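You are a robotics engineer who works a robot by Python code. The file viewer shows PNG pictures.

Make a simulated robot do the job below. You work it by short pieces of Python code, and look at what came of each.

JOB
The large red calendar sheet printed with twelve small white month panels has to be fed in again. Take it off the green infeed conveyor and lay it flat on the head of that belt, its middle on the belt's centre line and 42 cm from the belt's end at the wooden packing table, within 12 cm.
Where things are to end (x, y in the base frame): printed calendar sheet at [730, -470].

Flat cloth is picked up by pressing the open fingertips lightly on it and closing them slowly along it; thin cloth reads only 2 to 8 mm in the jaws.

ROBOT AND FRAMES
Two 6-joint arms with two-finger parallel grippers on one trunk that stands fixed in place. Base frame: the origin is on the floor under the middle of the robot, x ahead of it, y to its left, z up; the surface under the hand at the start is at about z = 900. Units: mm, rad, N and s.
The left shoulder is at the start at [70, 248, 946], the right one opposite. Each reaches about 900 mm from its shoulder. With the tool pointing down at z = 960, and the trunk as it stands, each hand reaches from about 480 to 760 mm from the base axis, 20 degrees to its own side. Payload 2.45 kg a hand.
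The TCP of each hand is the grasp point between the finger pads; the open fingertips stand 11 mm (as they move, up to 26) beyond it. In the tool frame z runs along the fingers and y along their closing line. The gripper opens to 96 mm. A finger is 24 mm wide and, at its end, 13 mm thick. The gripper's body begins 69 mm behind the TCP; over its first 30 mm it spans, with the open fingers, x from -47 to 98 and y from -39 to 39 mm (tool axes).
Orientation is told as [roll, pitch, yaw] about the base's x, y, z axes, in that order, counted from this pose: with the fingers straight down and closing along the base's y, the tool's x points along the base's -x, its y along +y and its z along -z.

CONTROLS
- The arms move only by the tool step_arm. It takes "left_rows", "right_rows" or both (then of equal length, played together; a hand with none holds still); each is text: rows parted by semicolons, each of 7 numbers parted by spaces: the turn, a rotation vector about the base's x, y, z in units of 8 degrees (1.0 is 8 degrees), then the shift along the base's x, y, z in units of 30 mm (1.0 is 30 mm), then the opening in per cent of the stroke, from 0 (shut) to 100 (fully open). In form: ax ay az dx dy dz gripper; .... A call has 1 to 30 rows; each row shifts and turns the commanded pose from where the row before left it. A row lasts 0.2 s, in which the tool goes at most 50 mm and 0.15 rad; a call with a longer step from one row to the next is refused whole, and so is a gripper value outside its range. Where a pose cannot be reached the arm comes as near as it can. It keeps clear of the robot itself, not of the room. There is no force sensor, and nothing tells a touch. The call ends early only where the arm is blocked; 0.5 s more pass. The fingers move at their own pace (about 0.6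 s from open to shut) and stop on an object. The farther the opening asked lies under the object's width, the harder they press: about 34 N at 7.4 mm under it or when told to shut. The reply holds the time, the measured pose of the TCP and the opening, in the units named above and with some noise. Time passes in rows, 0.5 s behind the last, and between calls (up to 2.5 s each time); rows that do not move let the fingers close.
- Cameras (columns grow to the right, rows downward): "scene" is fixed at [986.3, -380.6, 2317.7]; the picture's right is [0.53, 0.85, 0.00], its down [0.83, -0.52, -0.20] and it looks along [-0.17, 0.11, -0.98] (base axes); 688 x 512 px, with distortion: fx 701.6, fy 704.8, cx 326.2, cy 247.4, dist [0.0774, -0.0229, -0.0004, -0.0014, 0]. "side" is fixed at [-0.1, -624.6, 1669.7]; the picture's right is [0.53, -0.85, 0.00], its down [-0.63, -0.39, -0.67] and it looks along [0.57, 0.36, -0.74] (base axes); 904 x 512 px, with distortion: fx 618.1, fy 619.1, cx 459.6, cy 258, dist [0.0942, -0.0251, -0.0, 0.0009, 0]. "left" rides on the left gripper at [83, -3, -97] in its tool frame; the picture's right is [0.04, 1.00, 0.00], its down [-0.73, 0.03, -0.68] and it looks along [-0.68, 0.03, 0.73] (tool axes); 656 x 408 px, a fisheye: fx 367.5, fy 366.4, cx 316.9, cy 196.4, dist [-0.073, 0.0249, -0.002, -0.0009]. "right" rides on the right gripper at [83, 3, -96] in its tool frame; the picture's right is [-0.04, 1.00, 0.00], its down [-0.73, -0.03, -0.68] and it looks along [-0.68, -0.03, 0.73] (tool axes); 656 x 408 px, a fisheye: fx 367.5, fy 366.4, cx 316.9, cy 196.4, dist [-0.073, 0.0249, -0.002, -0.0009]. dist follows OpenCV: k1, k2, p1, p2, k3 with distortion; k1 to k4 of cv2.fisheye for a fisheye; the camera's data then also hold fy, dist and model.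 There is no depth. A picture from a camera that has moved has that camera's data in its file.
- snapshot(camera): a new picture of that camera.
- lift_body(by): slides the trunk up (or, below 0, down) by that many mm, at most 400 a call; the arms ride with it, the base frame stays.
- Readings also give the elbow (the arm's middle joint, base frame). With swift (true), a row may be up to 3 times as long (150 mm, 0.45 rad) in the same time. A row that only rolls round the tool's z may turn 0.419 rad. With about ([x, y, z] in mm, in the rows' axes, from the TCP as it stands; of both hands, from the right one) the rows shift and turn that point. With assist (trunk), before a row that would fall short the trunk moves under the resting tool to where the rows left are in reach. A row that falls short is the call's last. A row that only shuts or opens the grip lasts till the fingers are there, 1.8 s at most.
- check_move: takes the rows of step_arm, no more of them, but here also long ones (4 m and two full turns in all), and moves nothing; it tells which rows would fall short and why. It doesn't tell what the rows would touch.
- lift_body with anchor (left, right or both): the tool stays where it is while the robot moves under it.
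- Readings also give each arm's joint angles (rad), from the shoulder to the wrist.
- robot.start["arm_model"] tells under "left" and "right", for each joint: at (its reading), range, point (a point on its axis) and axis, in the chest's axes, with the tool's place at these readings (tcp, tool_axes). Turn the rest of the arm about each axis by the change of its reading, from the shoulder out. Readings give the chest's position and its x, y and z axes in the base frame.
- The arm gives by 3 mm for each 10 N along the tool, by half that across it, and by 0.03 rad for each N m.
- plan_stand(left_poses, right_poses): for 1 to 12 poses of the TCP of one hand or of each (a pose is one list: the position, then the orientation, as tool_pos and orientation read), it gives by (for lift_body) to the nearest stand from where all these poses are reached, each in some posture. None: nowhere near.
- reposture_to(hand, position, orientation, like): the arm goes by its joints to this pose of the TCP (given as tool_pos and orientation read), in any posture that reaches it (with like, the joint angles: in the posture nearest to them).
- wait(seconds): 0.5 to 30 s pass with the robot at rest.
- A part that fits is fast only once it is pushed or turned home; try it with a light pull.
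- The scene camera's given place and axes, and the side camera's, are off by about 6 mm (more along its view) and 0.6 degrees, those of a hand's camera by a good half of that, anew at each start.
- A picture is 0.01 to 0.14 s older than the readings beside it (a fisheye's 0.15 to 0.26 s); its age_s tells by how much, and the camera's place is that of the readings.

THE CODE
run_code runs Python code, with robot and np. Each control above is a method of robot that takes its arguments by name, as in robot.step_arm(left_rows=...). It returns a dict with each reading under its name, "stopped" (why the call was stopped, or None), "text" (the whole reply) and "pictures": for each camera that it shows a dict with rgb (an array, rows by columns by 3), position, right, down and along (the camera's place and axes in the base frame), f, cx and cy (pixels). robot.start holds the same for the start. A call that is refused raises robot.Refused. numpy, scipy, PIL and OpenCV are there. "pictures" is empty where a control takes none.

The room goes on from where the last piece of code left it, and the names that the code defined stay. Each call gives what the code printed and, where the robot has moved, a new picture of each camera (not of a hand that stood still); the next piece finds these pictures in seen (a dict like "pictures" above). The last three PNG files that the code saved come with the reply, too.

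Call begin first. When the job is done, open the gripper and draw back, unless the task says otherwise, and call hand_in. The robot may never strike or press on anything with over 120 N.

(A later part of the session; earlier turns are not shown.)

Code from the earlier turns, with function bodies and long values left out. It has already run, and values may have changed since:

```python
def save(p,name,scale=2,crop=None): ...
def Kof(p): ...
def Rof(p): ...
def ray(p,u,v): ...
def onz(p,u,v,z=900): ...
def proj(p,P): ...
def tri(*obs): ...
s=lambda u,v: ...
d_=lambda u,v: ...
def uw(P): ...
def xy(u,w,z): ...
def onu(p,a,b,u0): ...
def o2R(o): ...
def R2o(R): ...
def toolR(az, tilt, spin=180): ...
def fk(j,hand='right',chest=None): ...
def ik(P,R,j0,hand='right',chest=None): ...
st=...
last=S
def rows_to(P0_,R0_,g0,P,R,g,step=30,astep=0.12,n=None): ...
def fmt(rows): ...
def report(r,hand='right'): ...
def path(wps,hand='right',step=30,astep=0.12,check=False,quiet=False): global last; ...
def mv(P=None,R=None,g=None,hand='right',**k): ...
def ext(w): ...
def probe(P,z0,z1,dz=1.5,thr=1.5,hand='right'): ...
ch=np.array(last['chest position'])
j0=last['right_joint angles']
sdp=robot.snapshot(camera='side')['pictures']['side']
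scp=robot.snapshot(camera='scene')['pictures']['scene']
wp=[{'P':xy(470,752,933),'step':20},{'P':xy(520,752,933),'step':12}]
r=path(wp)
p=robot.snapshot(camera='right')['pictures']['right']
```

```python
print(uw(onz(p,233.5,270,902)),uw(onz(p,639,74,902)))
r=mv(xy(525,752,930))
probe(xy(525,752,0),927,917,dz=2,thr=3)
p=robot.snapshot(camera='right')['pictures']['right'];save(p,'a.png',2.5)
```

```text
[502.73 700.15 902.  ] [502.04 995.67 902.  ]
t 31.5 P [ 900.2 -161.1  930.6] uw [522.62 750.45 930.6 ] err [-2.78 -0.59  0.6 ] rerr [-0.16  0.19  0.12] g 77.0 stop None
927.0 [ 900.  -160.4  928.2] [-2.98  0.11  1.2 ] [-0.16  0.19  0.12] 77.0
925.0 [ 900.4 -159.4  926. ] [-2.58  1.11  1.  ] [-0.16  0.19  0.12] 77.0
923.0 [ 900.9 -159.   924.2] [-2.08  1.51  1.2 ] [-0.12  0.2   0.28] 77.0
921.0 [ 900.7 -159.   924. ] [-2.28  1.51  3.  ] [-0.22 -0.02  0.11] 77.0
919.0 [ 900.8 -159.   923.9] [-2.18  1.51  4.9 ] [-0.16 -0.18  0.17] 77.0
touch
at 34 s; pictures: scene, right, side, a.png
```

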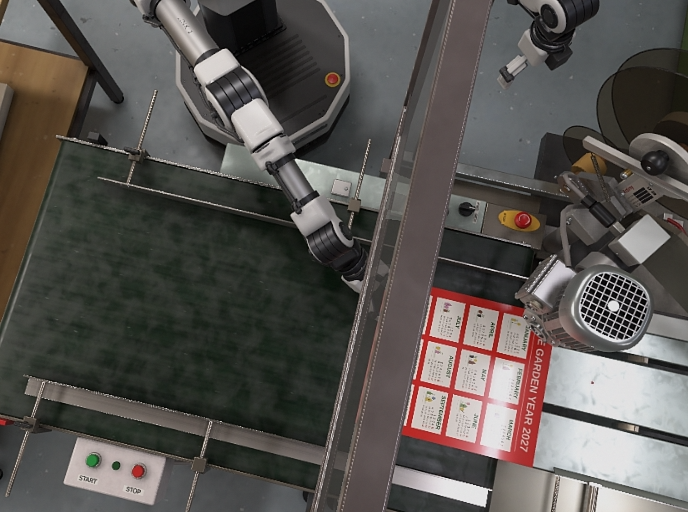

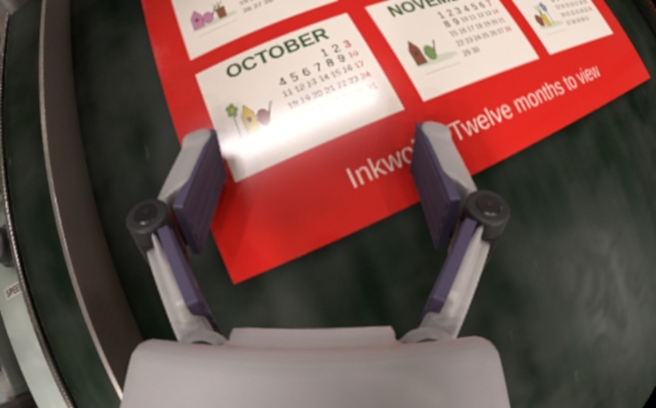

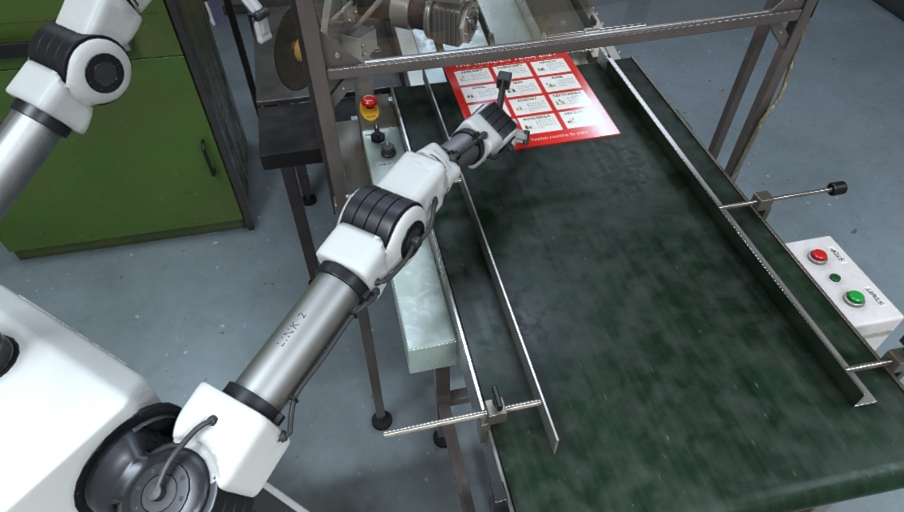

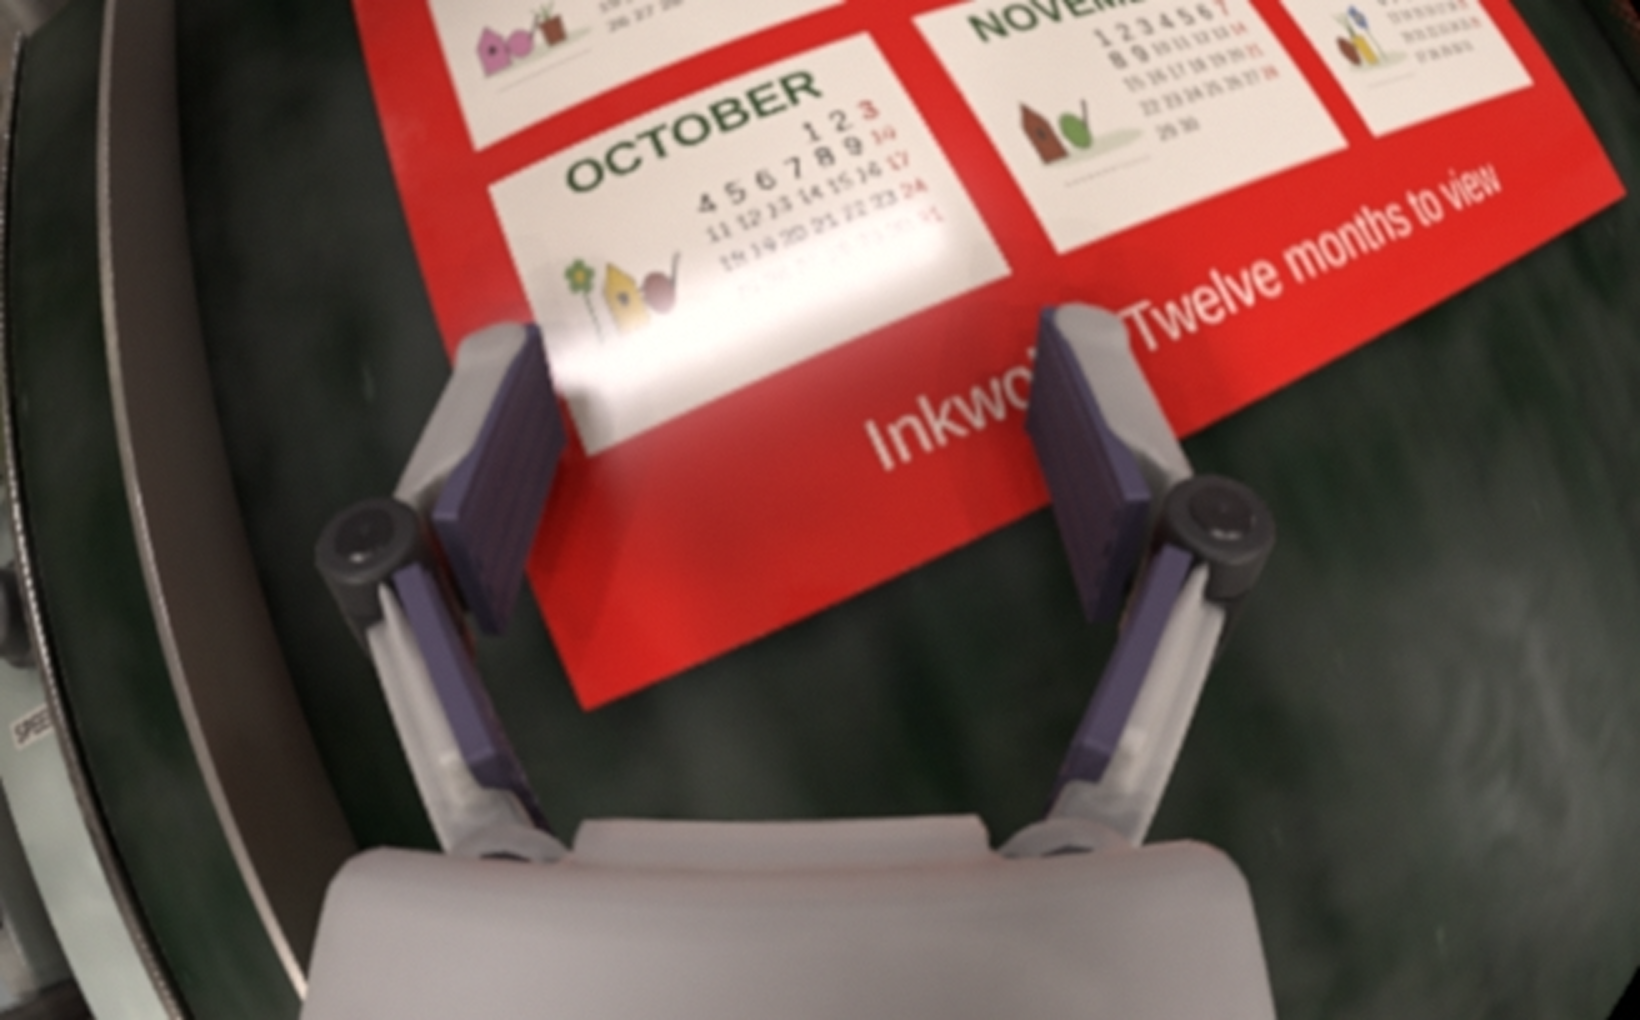

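```python
def close_along(g1,dg=4,hand='right',zonly=False):
    c=st[hand];g0=c['g'];P=c['P'].copy();z=c['R'][:,2];e0=ext(g0*.96)
    n=int(max(1,np.floor(abs(g0-g1)/dg)))
    wps=[]
    for g in np.linspace(g0,g1,n+1)[1:]:
        de=ext(g*.96)-e0
        wps.append({'P':P-(np.array([0,0,z[2]]) if zonly else z)*de,'g':g,'n':1})
    return path(wps,hand)
r=close_along(48,zonly=True)
p=robot.snapshot(camera='right')['pictures']['right'];save(p,'a.png',2.5)
```

```text
t 36.2 P [ 900.5 -161.   927.7] uw [522.91 750.59 927.7 ] err [-2.48 -0.49  4.78] rerr [ 0.06 -0.15  0.04] g 45.5 stop None
at 36 s; pictures: scene, right, side, a.png
```

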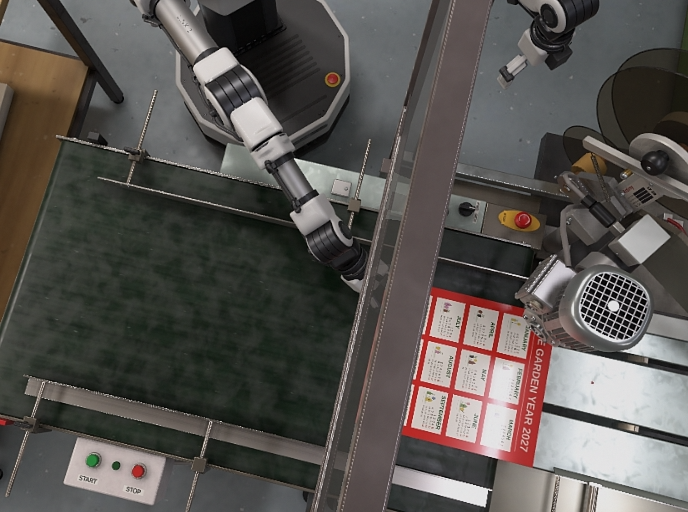

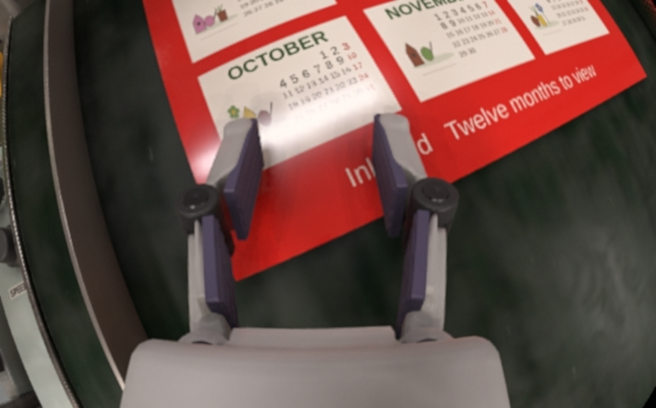

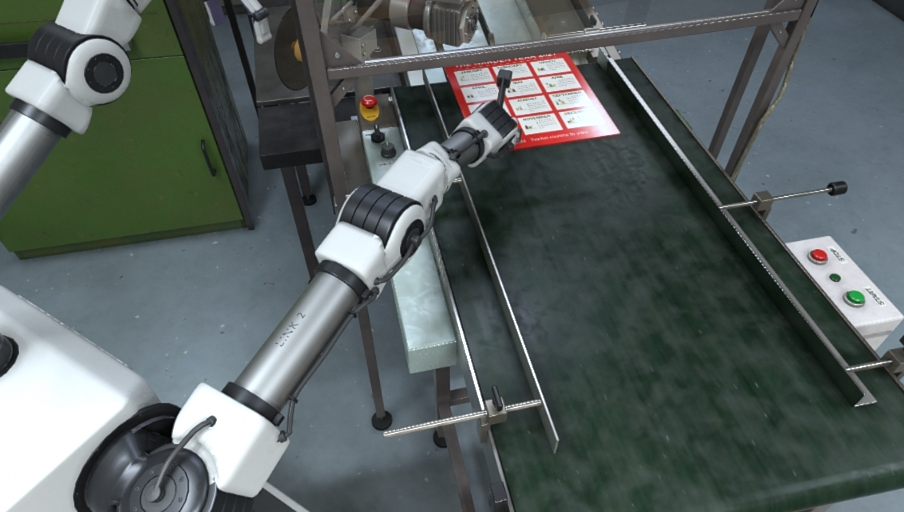

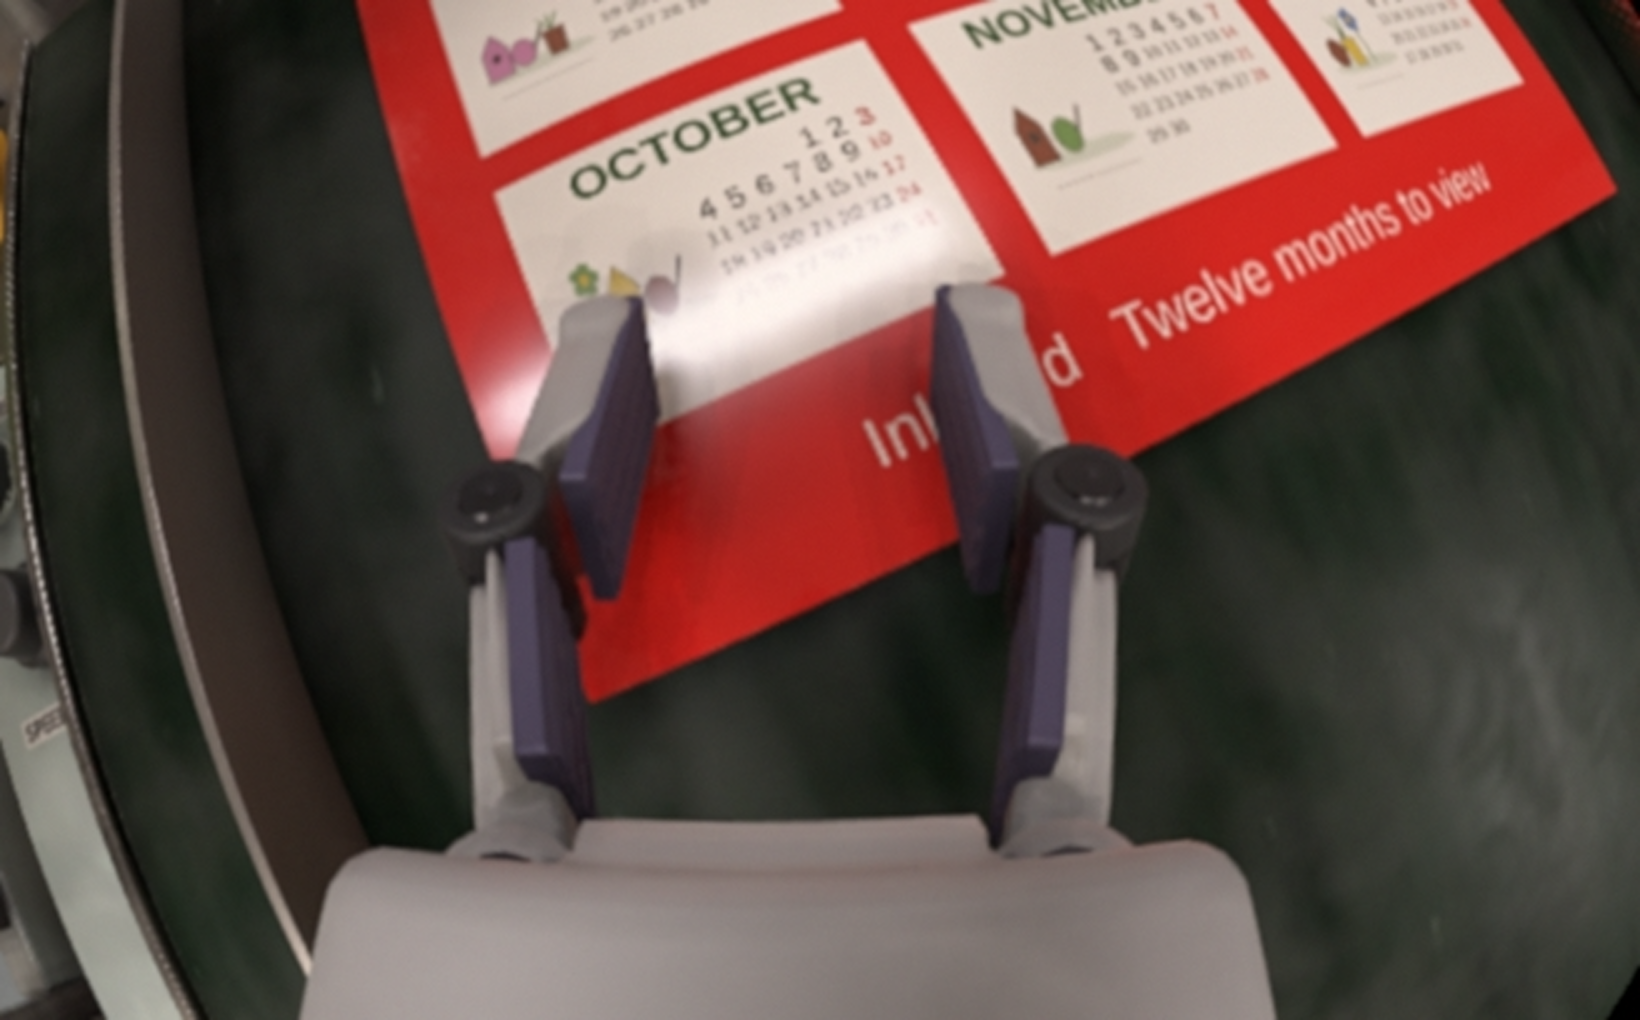

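```python
r=close_along(24,zonly=True)
p1=robot.snapshot(camera='right')['pictures']['right']
r=close_along(0,zonly=True)
p=robot.snapshot(camera='right')['pictures']['right'];save(p1,'a.png',2);save(p,'b.png',2)
```

```text
t 47.8 P [ 901.  -161.8  928.8] uw [522.69 751.51 928.8 ] err [-1.98 -1.29  4.76] rerr [-0.26 -0.04 -0.22] g 22.7 stop None
t 50.6 P [ 902.  -160.9  928.3] uw [524.04 751.58 928.3 ] err [-0.98 -0.39  4.52] rerr [ 0.01 -0.3   0.07] g 0.0 stop None
at 51 s; pictures: scene, right, side, a.png, b.png
```

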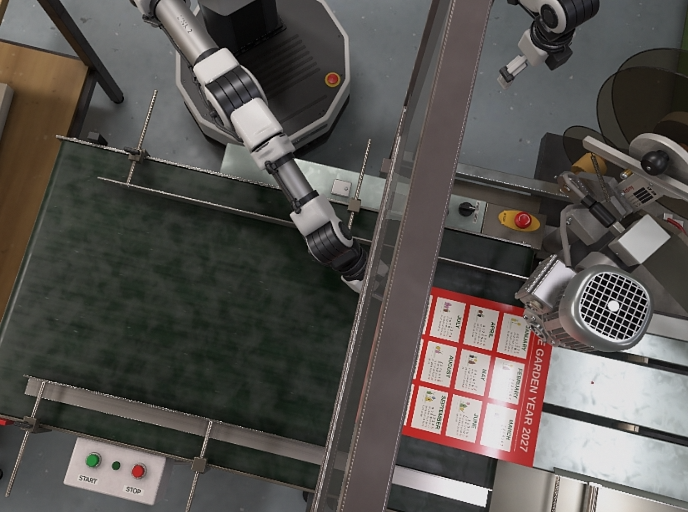

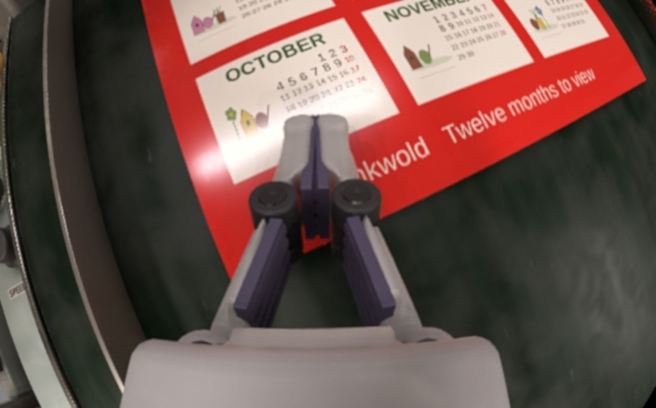

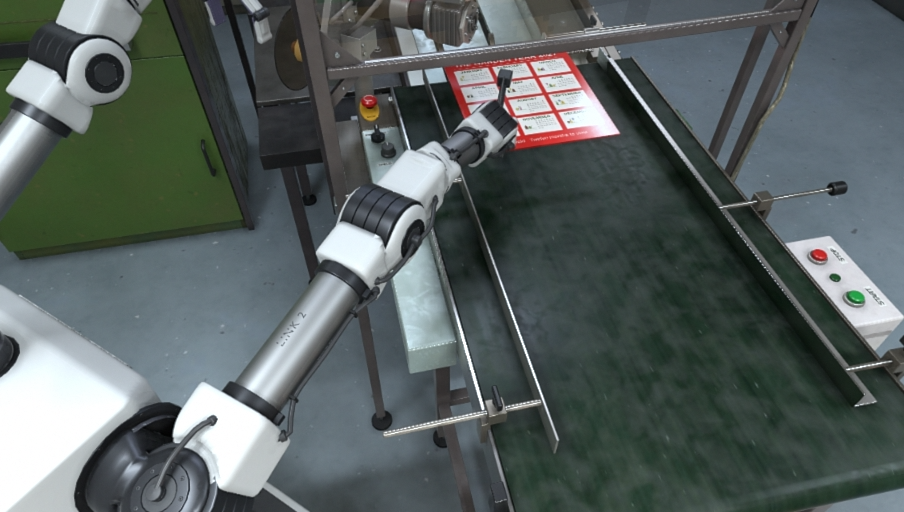

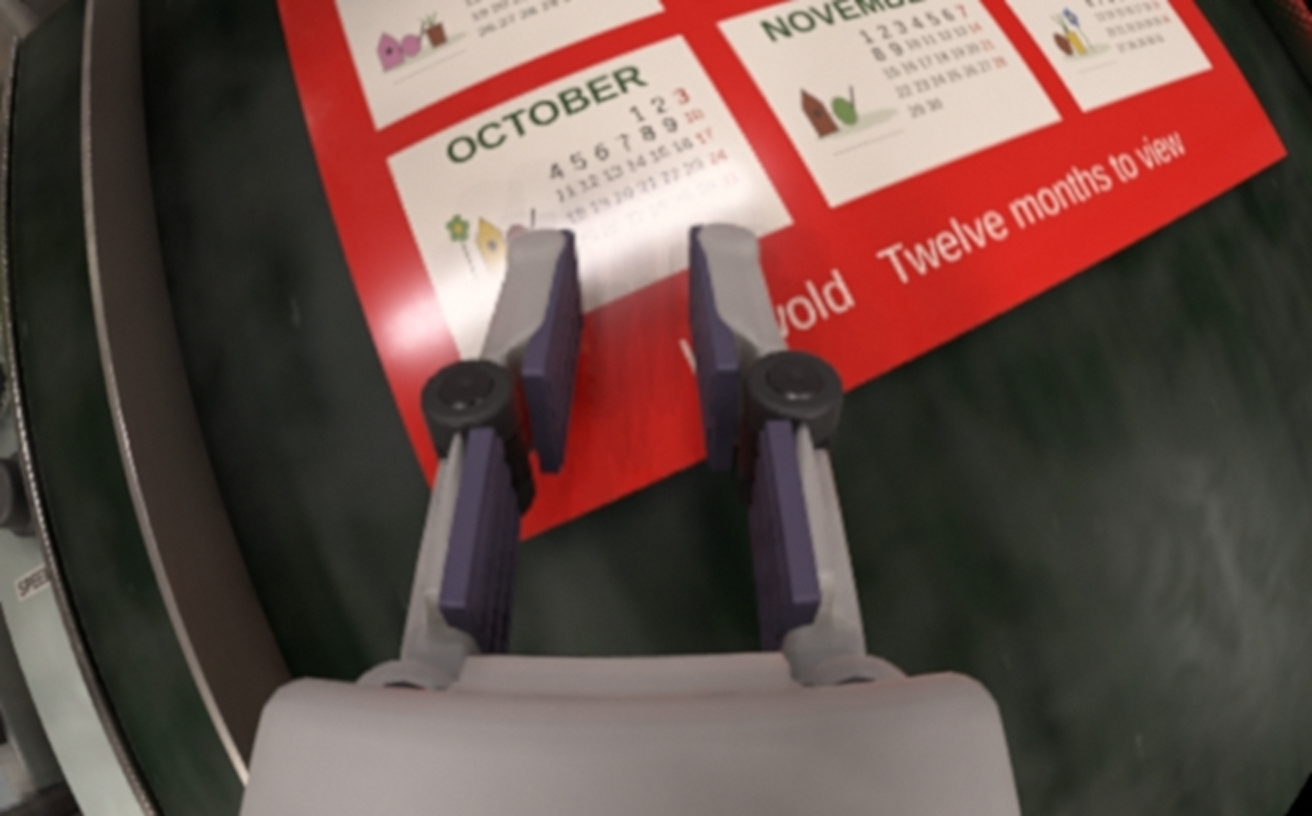

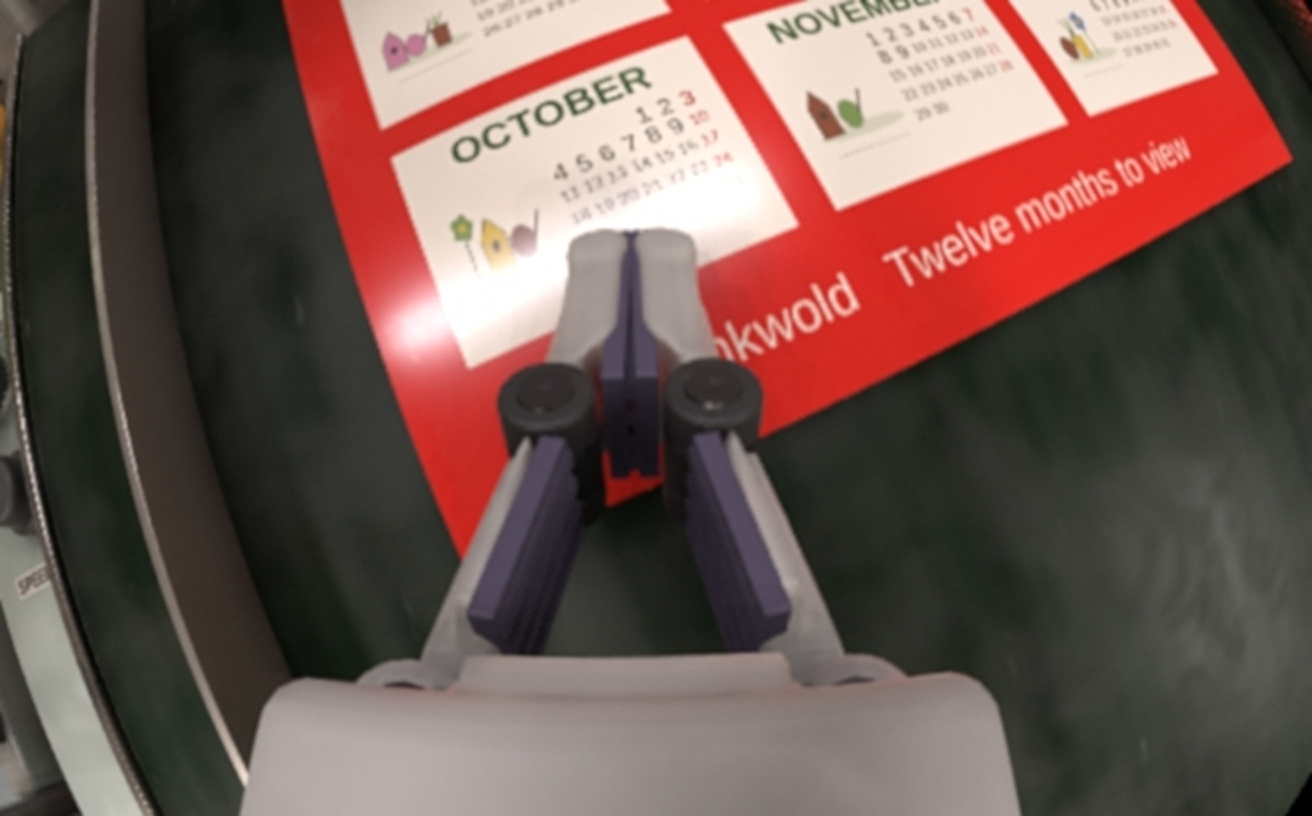

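```python
c=uw(st['right']['P']);print(c)
r=mv(xy(c[0]-20,c[1]-5,c[2]),step=4)
p=robot.snapshot(camera='right')['pictures']['right'];save(p,'a.png',2)
```

```text
[525.   752.   923.78]
t 52.1 P [ 883.8 -171.2  928.6] uw [503.88 746.   928.6 ] err [-1.5  -0.08  4.82] rerr [ 0.06 -0.53  0.14] g 0.0 stop None
at 52 s; pictures: scene, right, side, a.png
```

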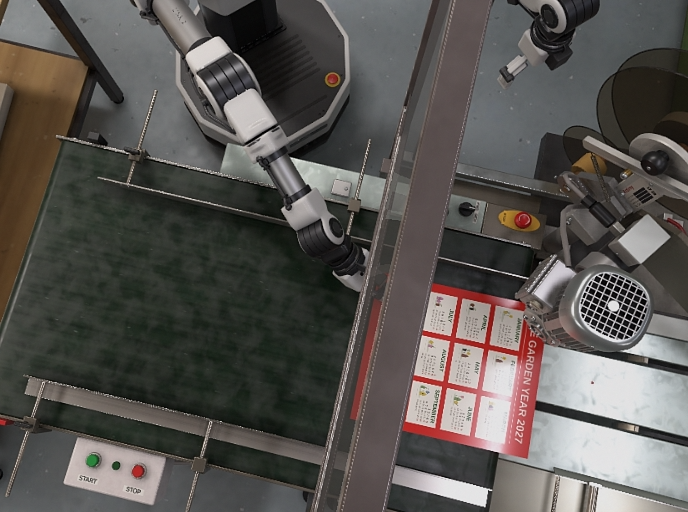

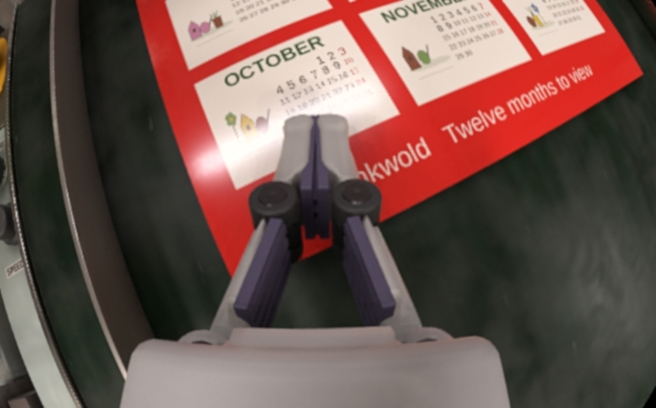

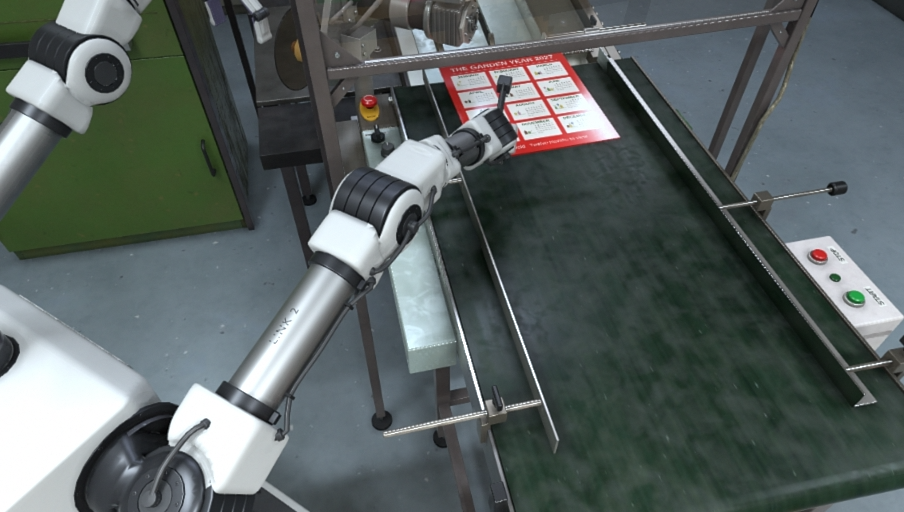

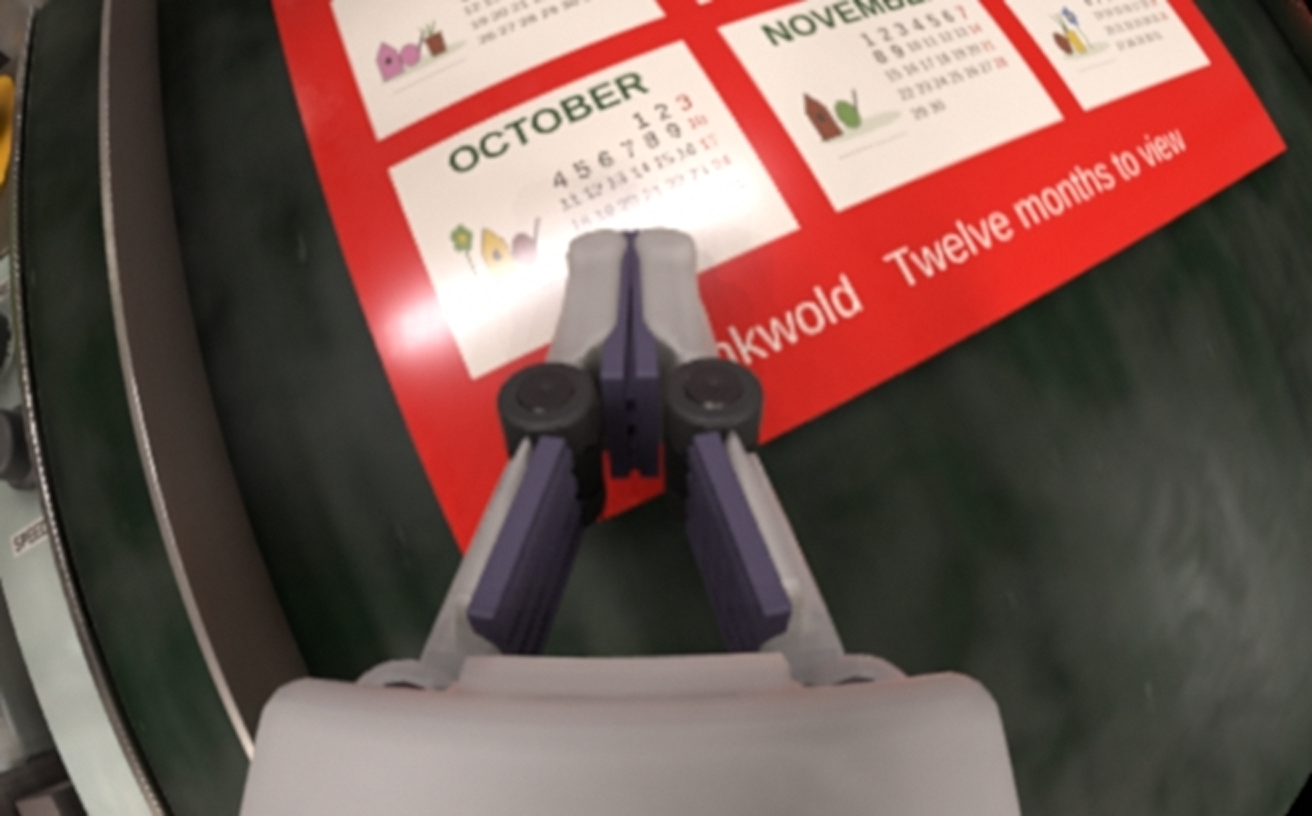

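```python
def ztouch(g,tilt,surf=903.3): return surf+ext(g*.96)*np.cos(np.radians(tilt))+12*np.sin(np.radians(tilt))
print(ztouch(80,51))
r=path([{'P':xy(505,747,936)},{'P':xy(508,760,934),'g':80,'n':4},{'P':xy(508,760,ztouch(80,51)-5),'step':4}])
r=path([{'P':xy(430,762,ztouch(80,51)-5),'step':8}])
```

```text
923.8812465407484
t 54.1 P [ 894.  -178.6  923.9] uw [505.86 758.44 923.9 ] err [-2.61 -0.41  5.02] rerr [-0.04 -0.01  0.11] g 77.2 stop None
t 56.6 P [ 840.4 -235.   923.2] uw [428.08 760.42 923.2 ] err [-2.47 -0.24  4.32] rerr [ 0.31 -0.3   0.03] g 77.2 stop None
at 57 s; pictures: scene, right, side
```

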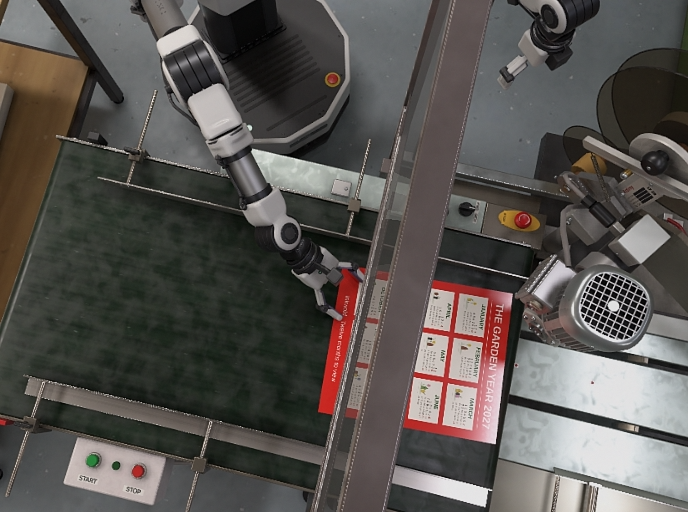

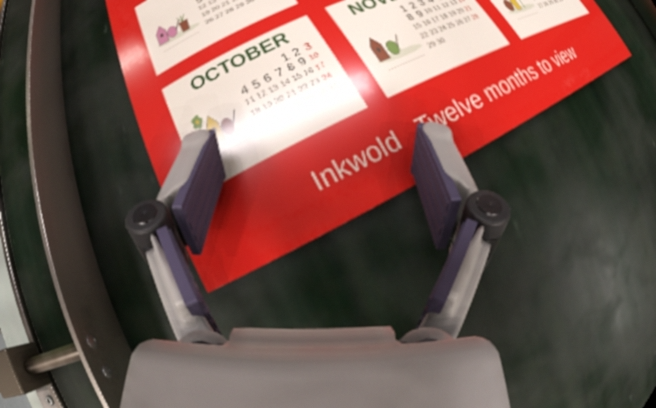

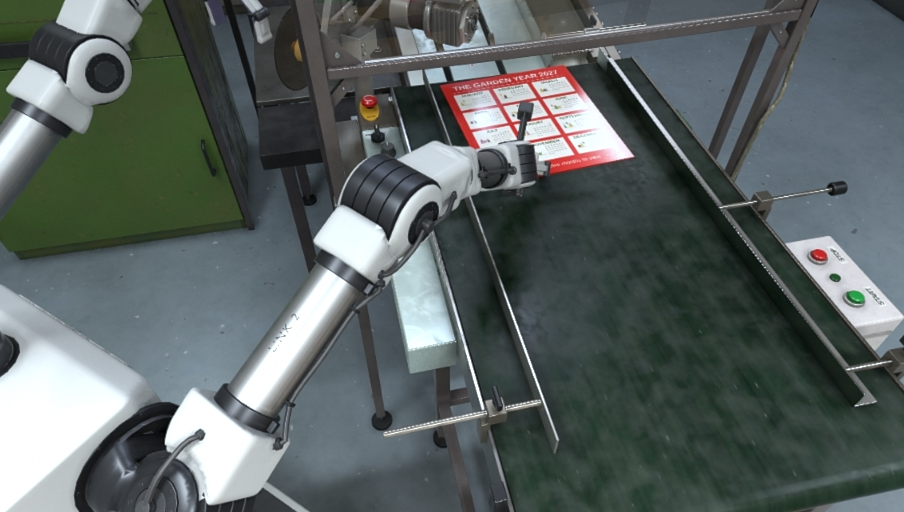

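```python
p=seen['right'];a=uw(onz(p,208,292,903));b=uw(onz(p,630,55,903));print(a,b,np.degrees(np.arctan2(b[0]-a[0],b[1]-a[1])))
zt=ztouch(80,51)-5
wp=[{'P':xy(430,762,936)},{'P':xy(440,825,936)},{'P':xy(440,825,zt),'step':5}]
path(wp,check=True);r=path(wp)
wp=[{'P':xy(270,835,zt),'R':toolR(18,51),'step':8}]
path(wp,check=True);r=path(wp);print(r['right_joint angles'])
```

```text
[406.88 699.34 903.  ] [424.51 990.79 903.  ] 3.4615740962806987
every row is in reach
t 58.5 P [ 891.8 -273.8  924.6] uw [436.99 824.2  924.6 ] err [-2.69 -1.56  5.72] rerr [ 0.04 -0.29  0.06] g 77.7 stop None
every row is in reach
t 63.3 P [ 778.2 -397.8  923.9] uw [268.98 831.56 923.9 ] err [-3.15  1.72  5.02] rerr [ 0.31 -0.61  0.04] g 73.6 stop None
[2.276, 0.421, 0.0, 1.281, 0.925, -0.375, 1.62]
at 63 s; pictures: scene, right, side
```

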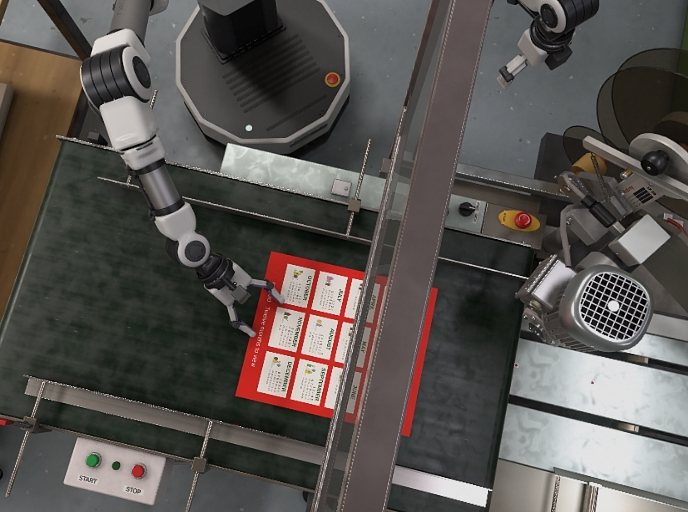

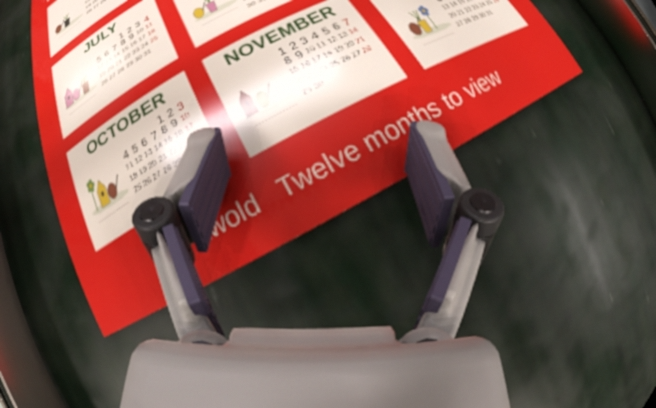

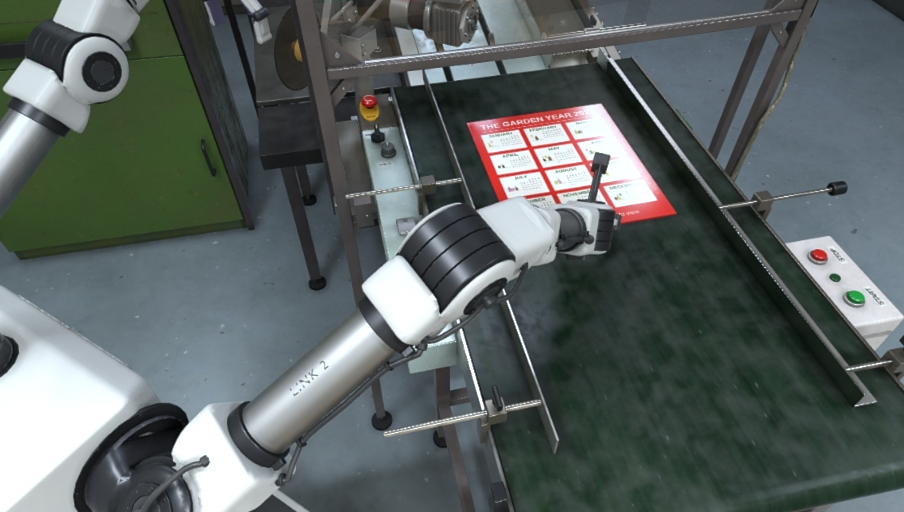

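```python
wp=[{'P':xy(130,835,zt),'R':toolR(18,51),'step':8}]
path(wp,check=True);r=path(wp);print(r['right_joint angles'])
wp=[{'P':xy(130,835,950),'step':10},{'P':xy(110,835,990),'R':toolR(45,0)}]
path(wp,check=True);r=path(wp);print(r['text'])
```

```text
every row is in reach
t 67.4 P [ 679.6 -498.   924. ] uw [128.41 832.69 924.  ] err [-2.76  0.51  5.12] rerr [ 0.36 -0.66 -0.14] g 73.6 stop None
[2.52, 0.784, 0.0, 1.508, 0.429, -0.311, 1.747]
every row is in reach
t 71.1 P [ 668.2 -512.8  988.4] uw [109.88 835.09 988.4 ] err [-0.02 -0.15 -1.6 ] rerr [-0.12 -0.04  0.01] g 76.5 stop None
time_s: 71.1
left_tool_pos: [681.2, 246.5, 1125.5]
left_orientation: [0.002, 0.004, 0.0]
left_gripper_width: 96.2
left_joint angles: [2.173, 0.0, 0.0, 0.227, 0.0, -1.944, 0.0]
left_elbow: [395.6, 249.6, 1193.0]
right_tool_pos: [668.2, -512.8, 988.4]
right_orientation: [0.002, -0.001, -2.356]
right_gripper_width: 76.5
right_joint angles: [2.171, 0.415, 0.0, 0.576, -0.23, -1.55, 2.009]
right_elbow: [370.6, -403.3, 1174.8]
right joints allow a turn about the tool's z of: [0.873, -4.887]
trunk travel left (down, up): [-490.0, 350.0]
chest position: [5.6, -0.9, 1005.5]
chest axes: [[1.0, 0.0, -0.0049], [0.0, 1.0, 0.0009], [0.0049, -0.0009, 1.0]]
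at 71 s; pictures: scene, right, side
```

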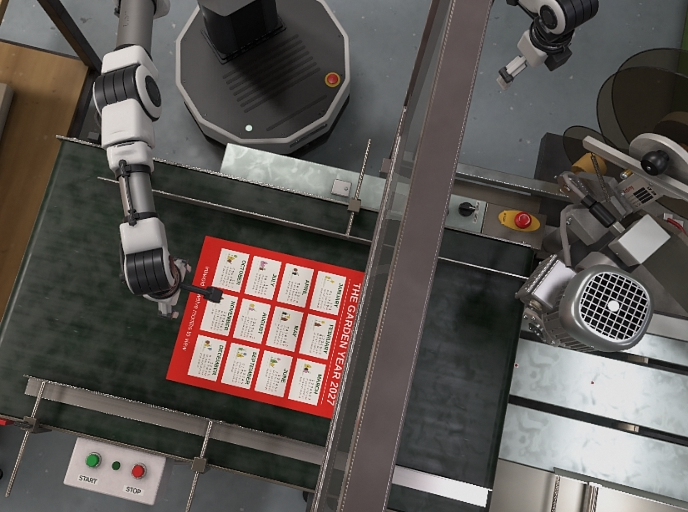

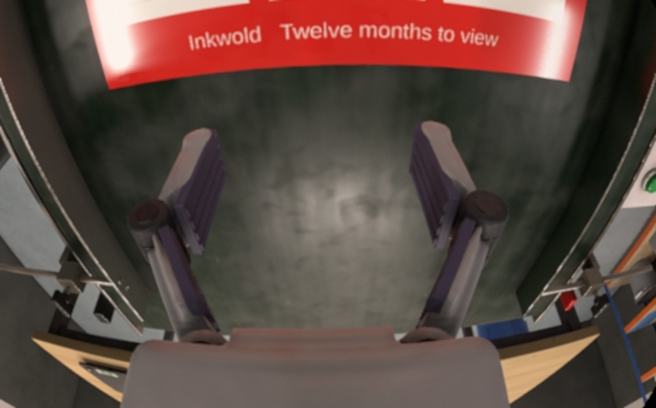

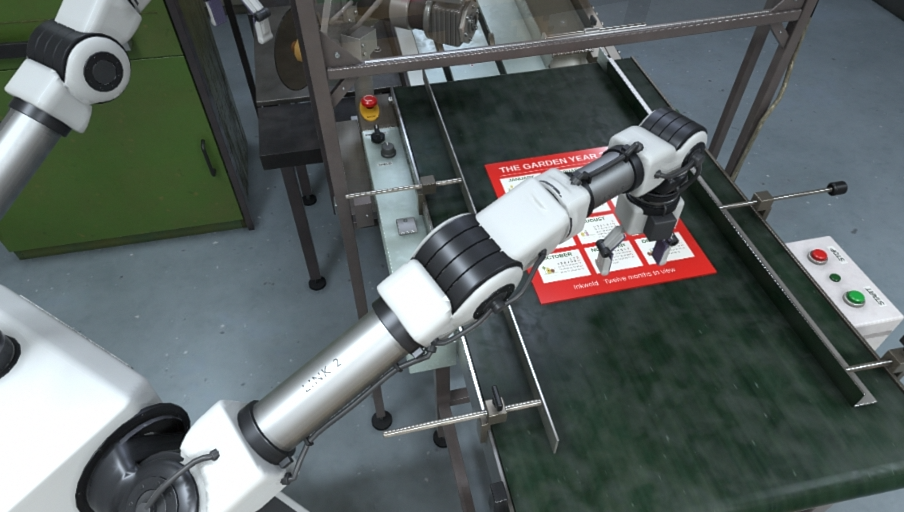

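```python
p=seen['right'];a=uw(onz(p,109,89,903));b=uw(onz(p,569,81,903));print(a,b)
wp=[{'P':xy(124,850,935),'g':100},{'P':xy(124,850,921),'step':6}]
path(wp,check=True);r=path(wp)
probe(xy(124,850,0),919.5,908,dz=1.5,thr=3)
p=robot.snapshot(camera='right')['pictures']['right'];save(p,'a.png',2)
```

```text
[116.92 705.63 903.  ] [117.2  998.91 903.  ]
every row is in reach
t 72.5 P [ 690.6 -514.7  921.8] uw [124.38 852.28 921.8 ] err [ 1.88 -1.34  0.8 ] rerr [-0.04  0.04  0.01] g 96.1 stop None
919.5 [ 688.  -514.2  919.3] [-0.72 -0.84 -0.2 ] [-0.04  0.04  0.01] 96.1
918.0 [ 687.  -514.5  917.5] [-1.72 -1.14 -0.5 ] [-0.04  0.04  0.01] 96.1
916.5 [ 687.3 -515.2  917. ] [-1.42 -1.84  0.5 ] [-0.04  0.04  0.01] 96.1
915.0 [ 687.9 -514.2  915.4] [-0.82 -0.84  0.4 ] [-0.04  0.04  0.01] 96.1
913.5 [ 688.8 -516.   913.9] [ 0.08 -2.64  0.4 ] [ 0.04 -0.04  0.01] 96.1
912.0 [ 686.6 -515.8  913.9] [-2.12 -2.44  1.9 ] [-0.04 -0.12  0.01] 96.1
910.5 [ 686.5 -515.8  913.7] [-2.22 -2.44  3.2 ] [-0.04 -0.12  0.01] 96.1
touch
at 77 s; pictures: scene, right, side, a.png
```

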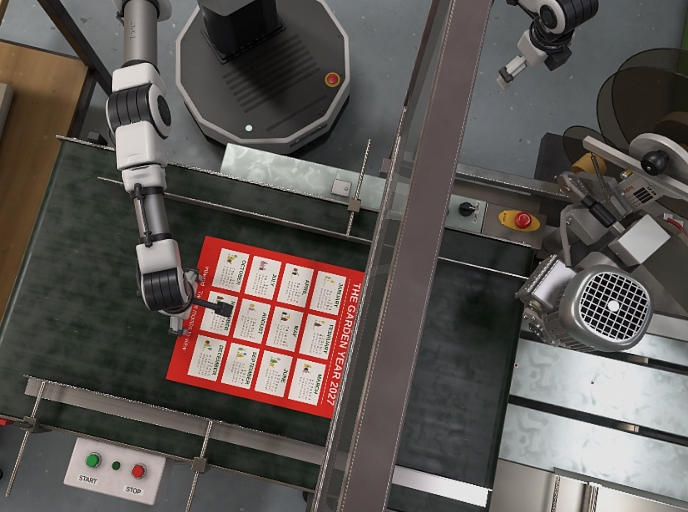

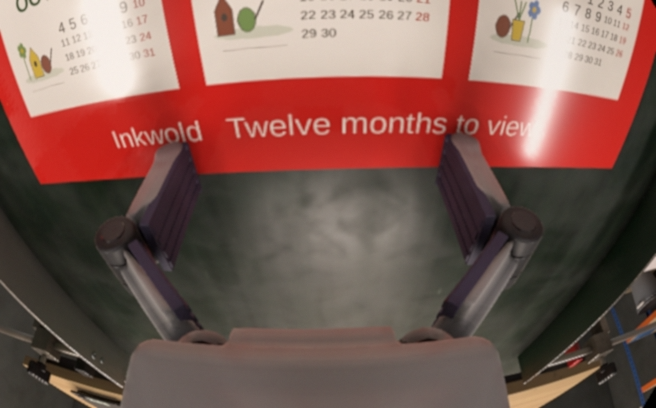

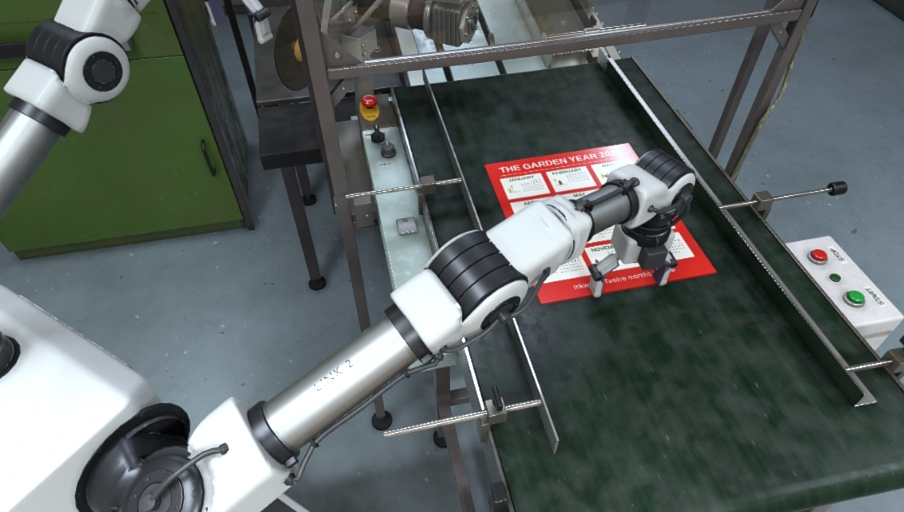

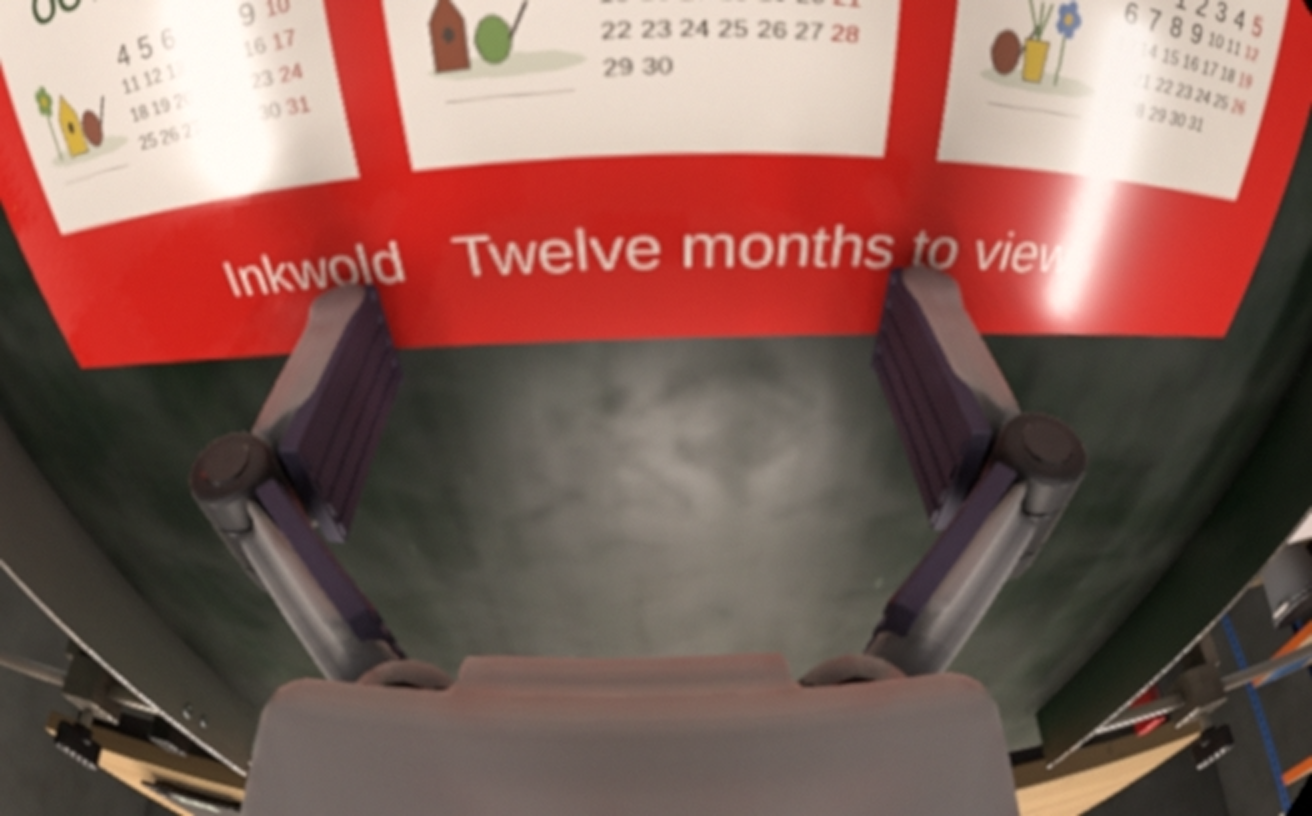

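```python
r=path([{'P':xy(124,850,920),'step':6},{'P':xy(133,850,920),'step':6},{'P':xy(133,850,909.5),'step':3}])
r=close_along(60,dg=3.4)
p=robot.snapshot(camera='right')['pictures']['right'];save(p,'a.png',2)
```

```text
t 78.8 P [ 692.3 -509.4  912.5] uw [129.33 849.73 912.5 ] err [-2.79 -2.4   3.  ] rerr [-0.08 -0.16  0.01] g 96.1 stop None
t 81.1 P [ 693.1 -505.9  925.9] uw [132.37 847.82 925.9 ] err [-1.99  1.1   5.11] rerr [ 0.08 -0.16  0.18] g 57.3 stop None
at 81 s; pictures: scene, right, side, a.png
```

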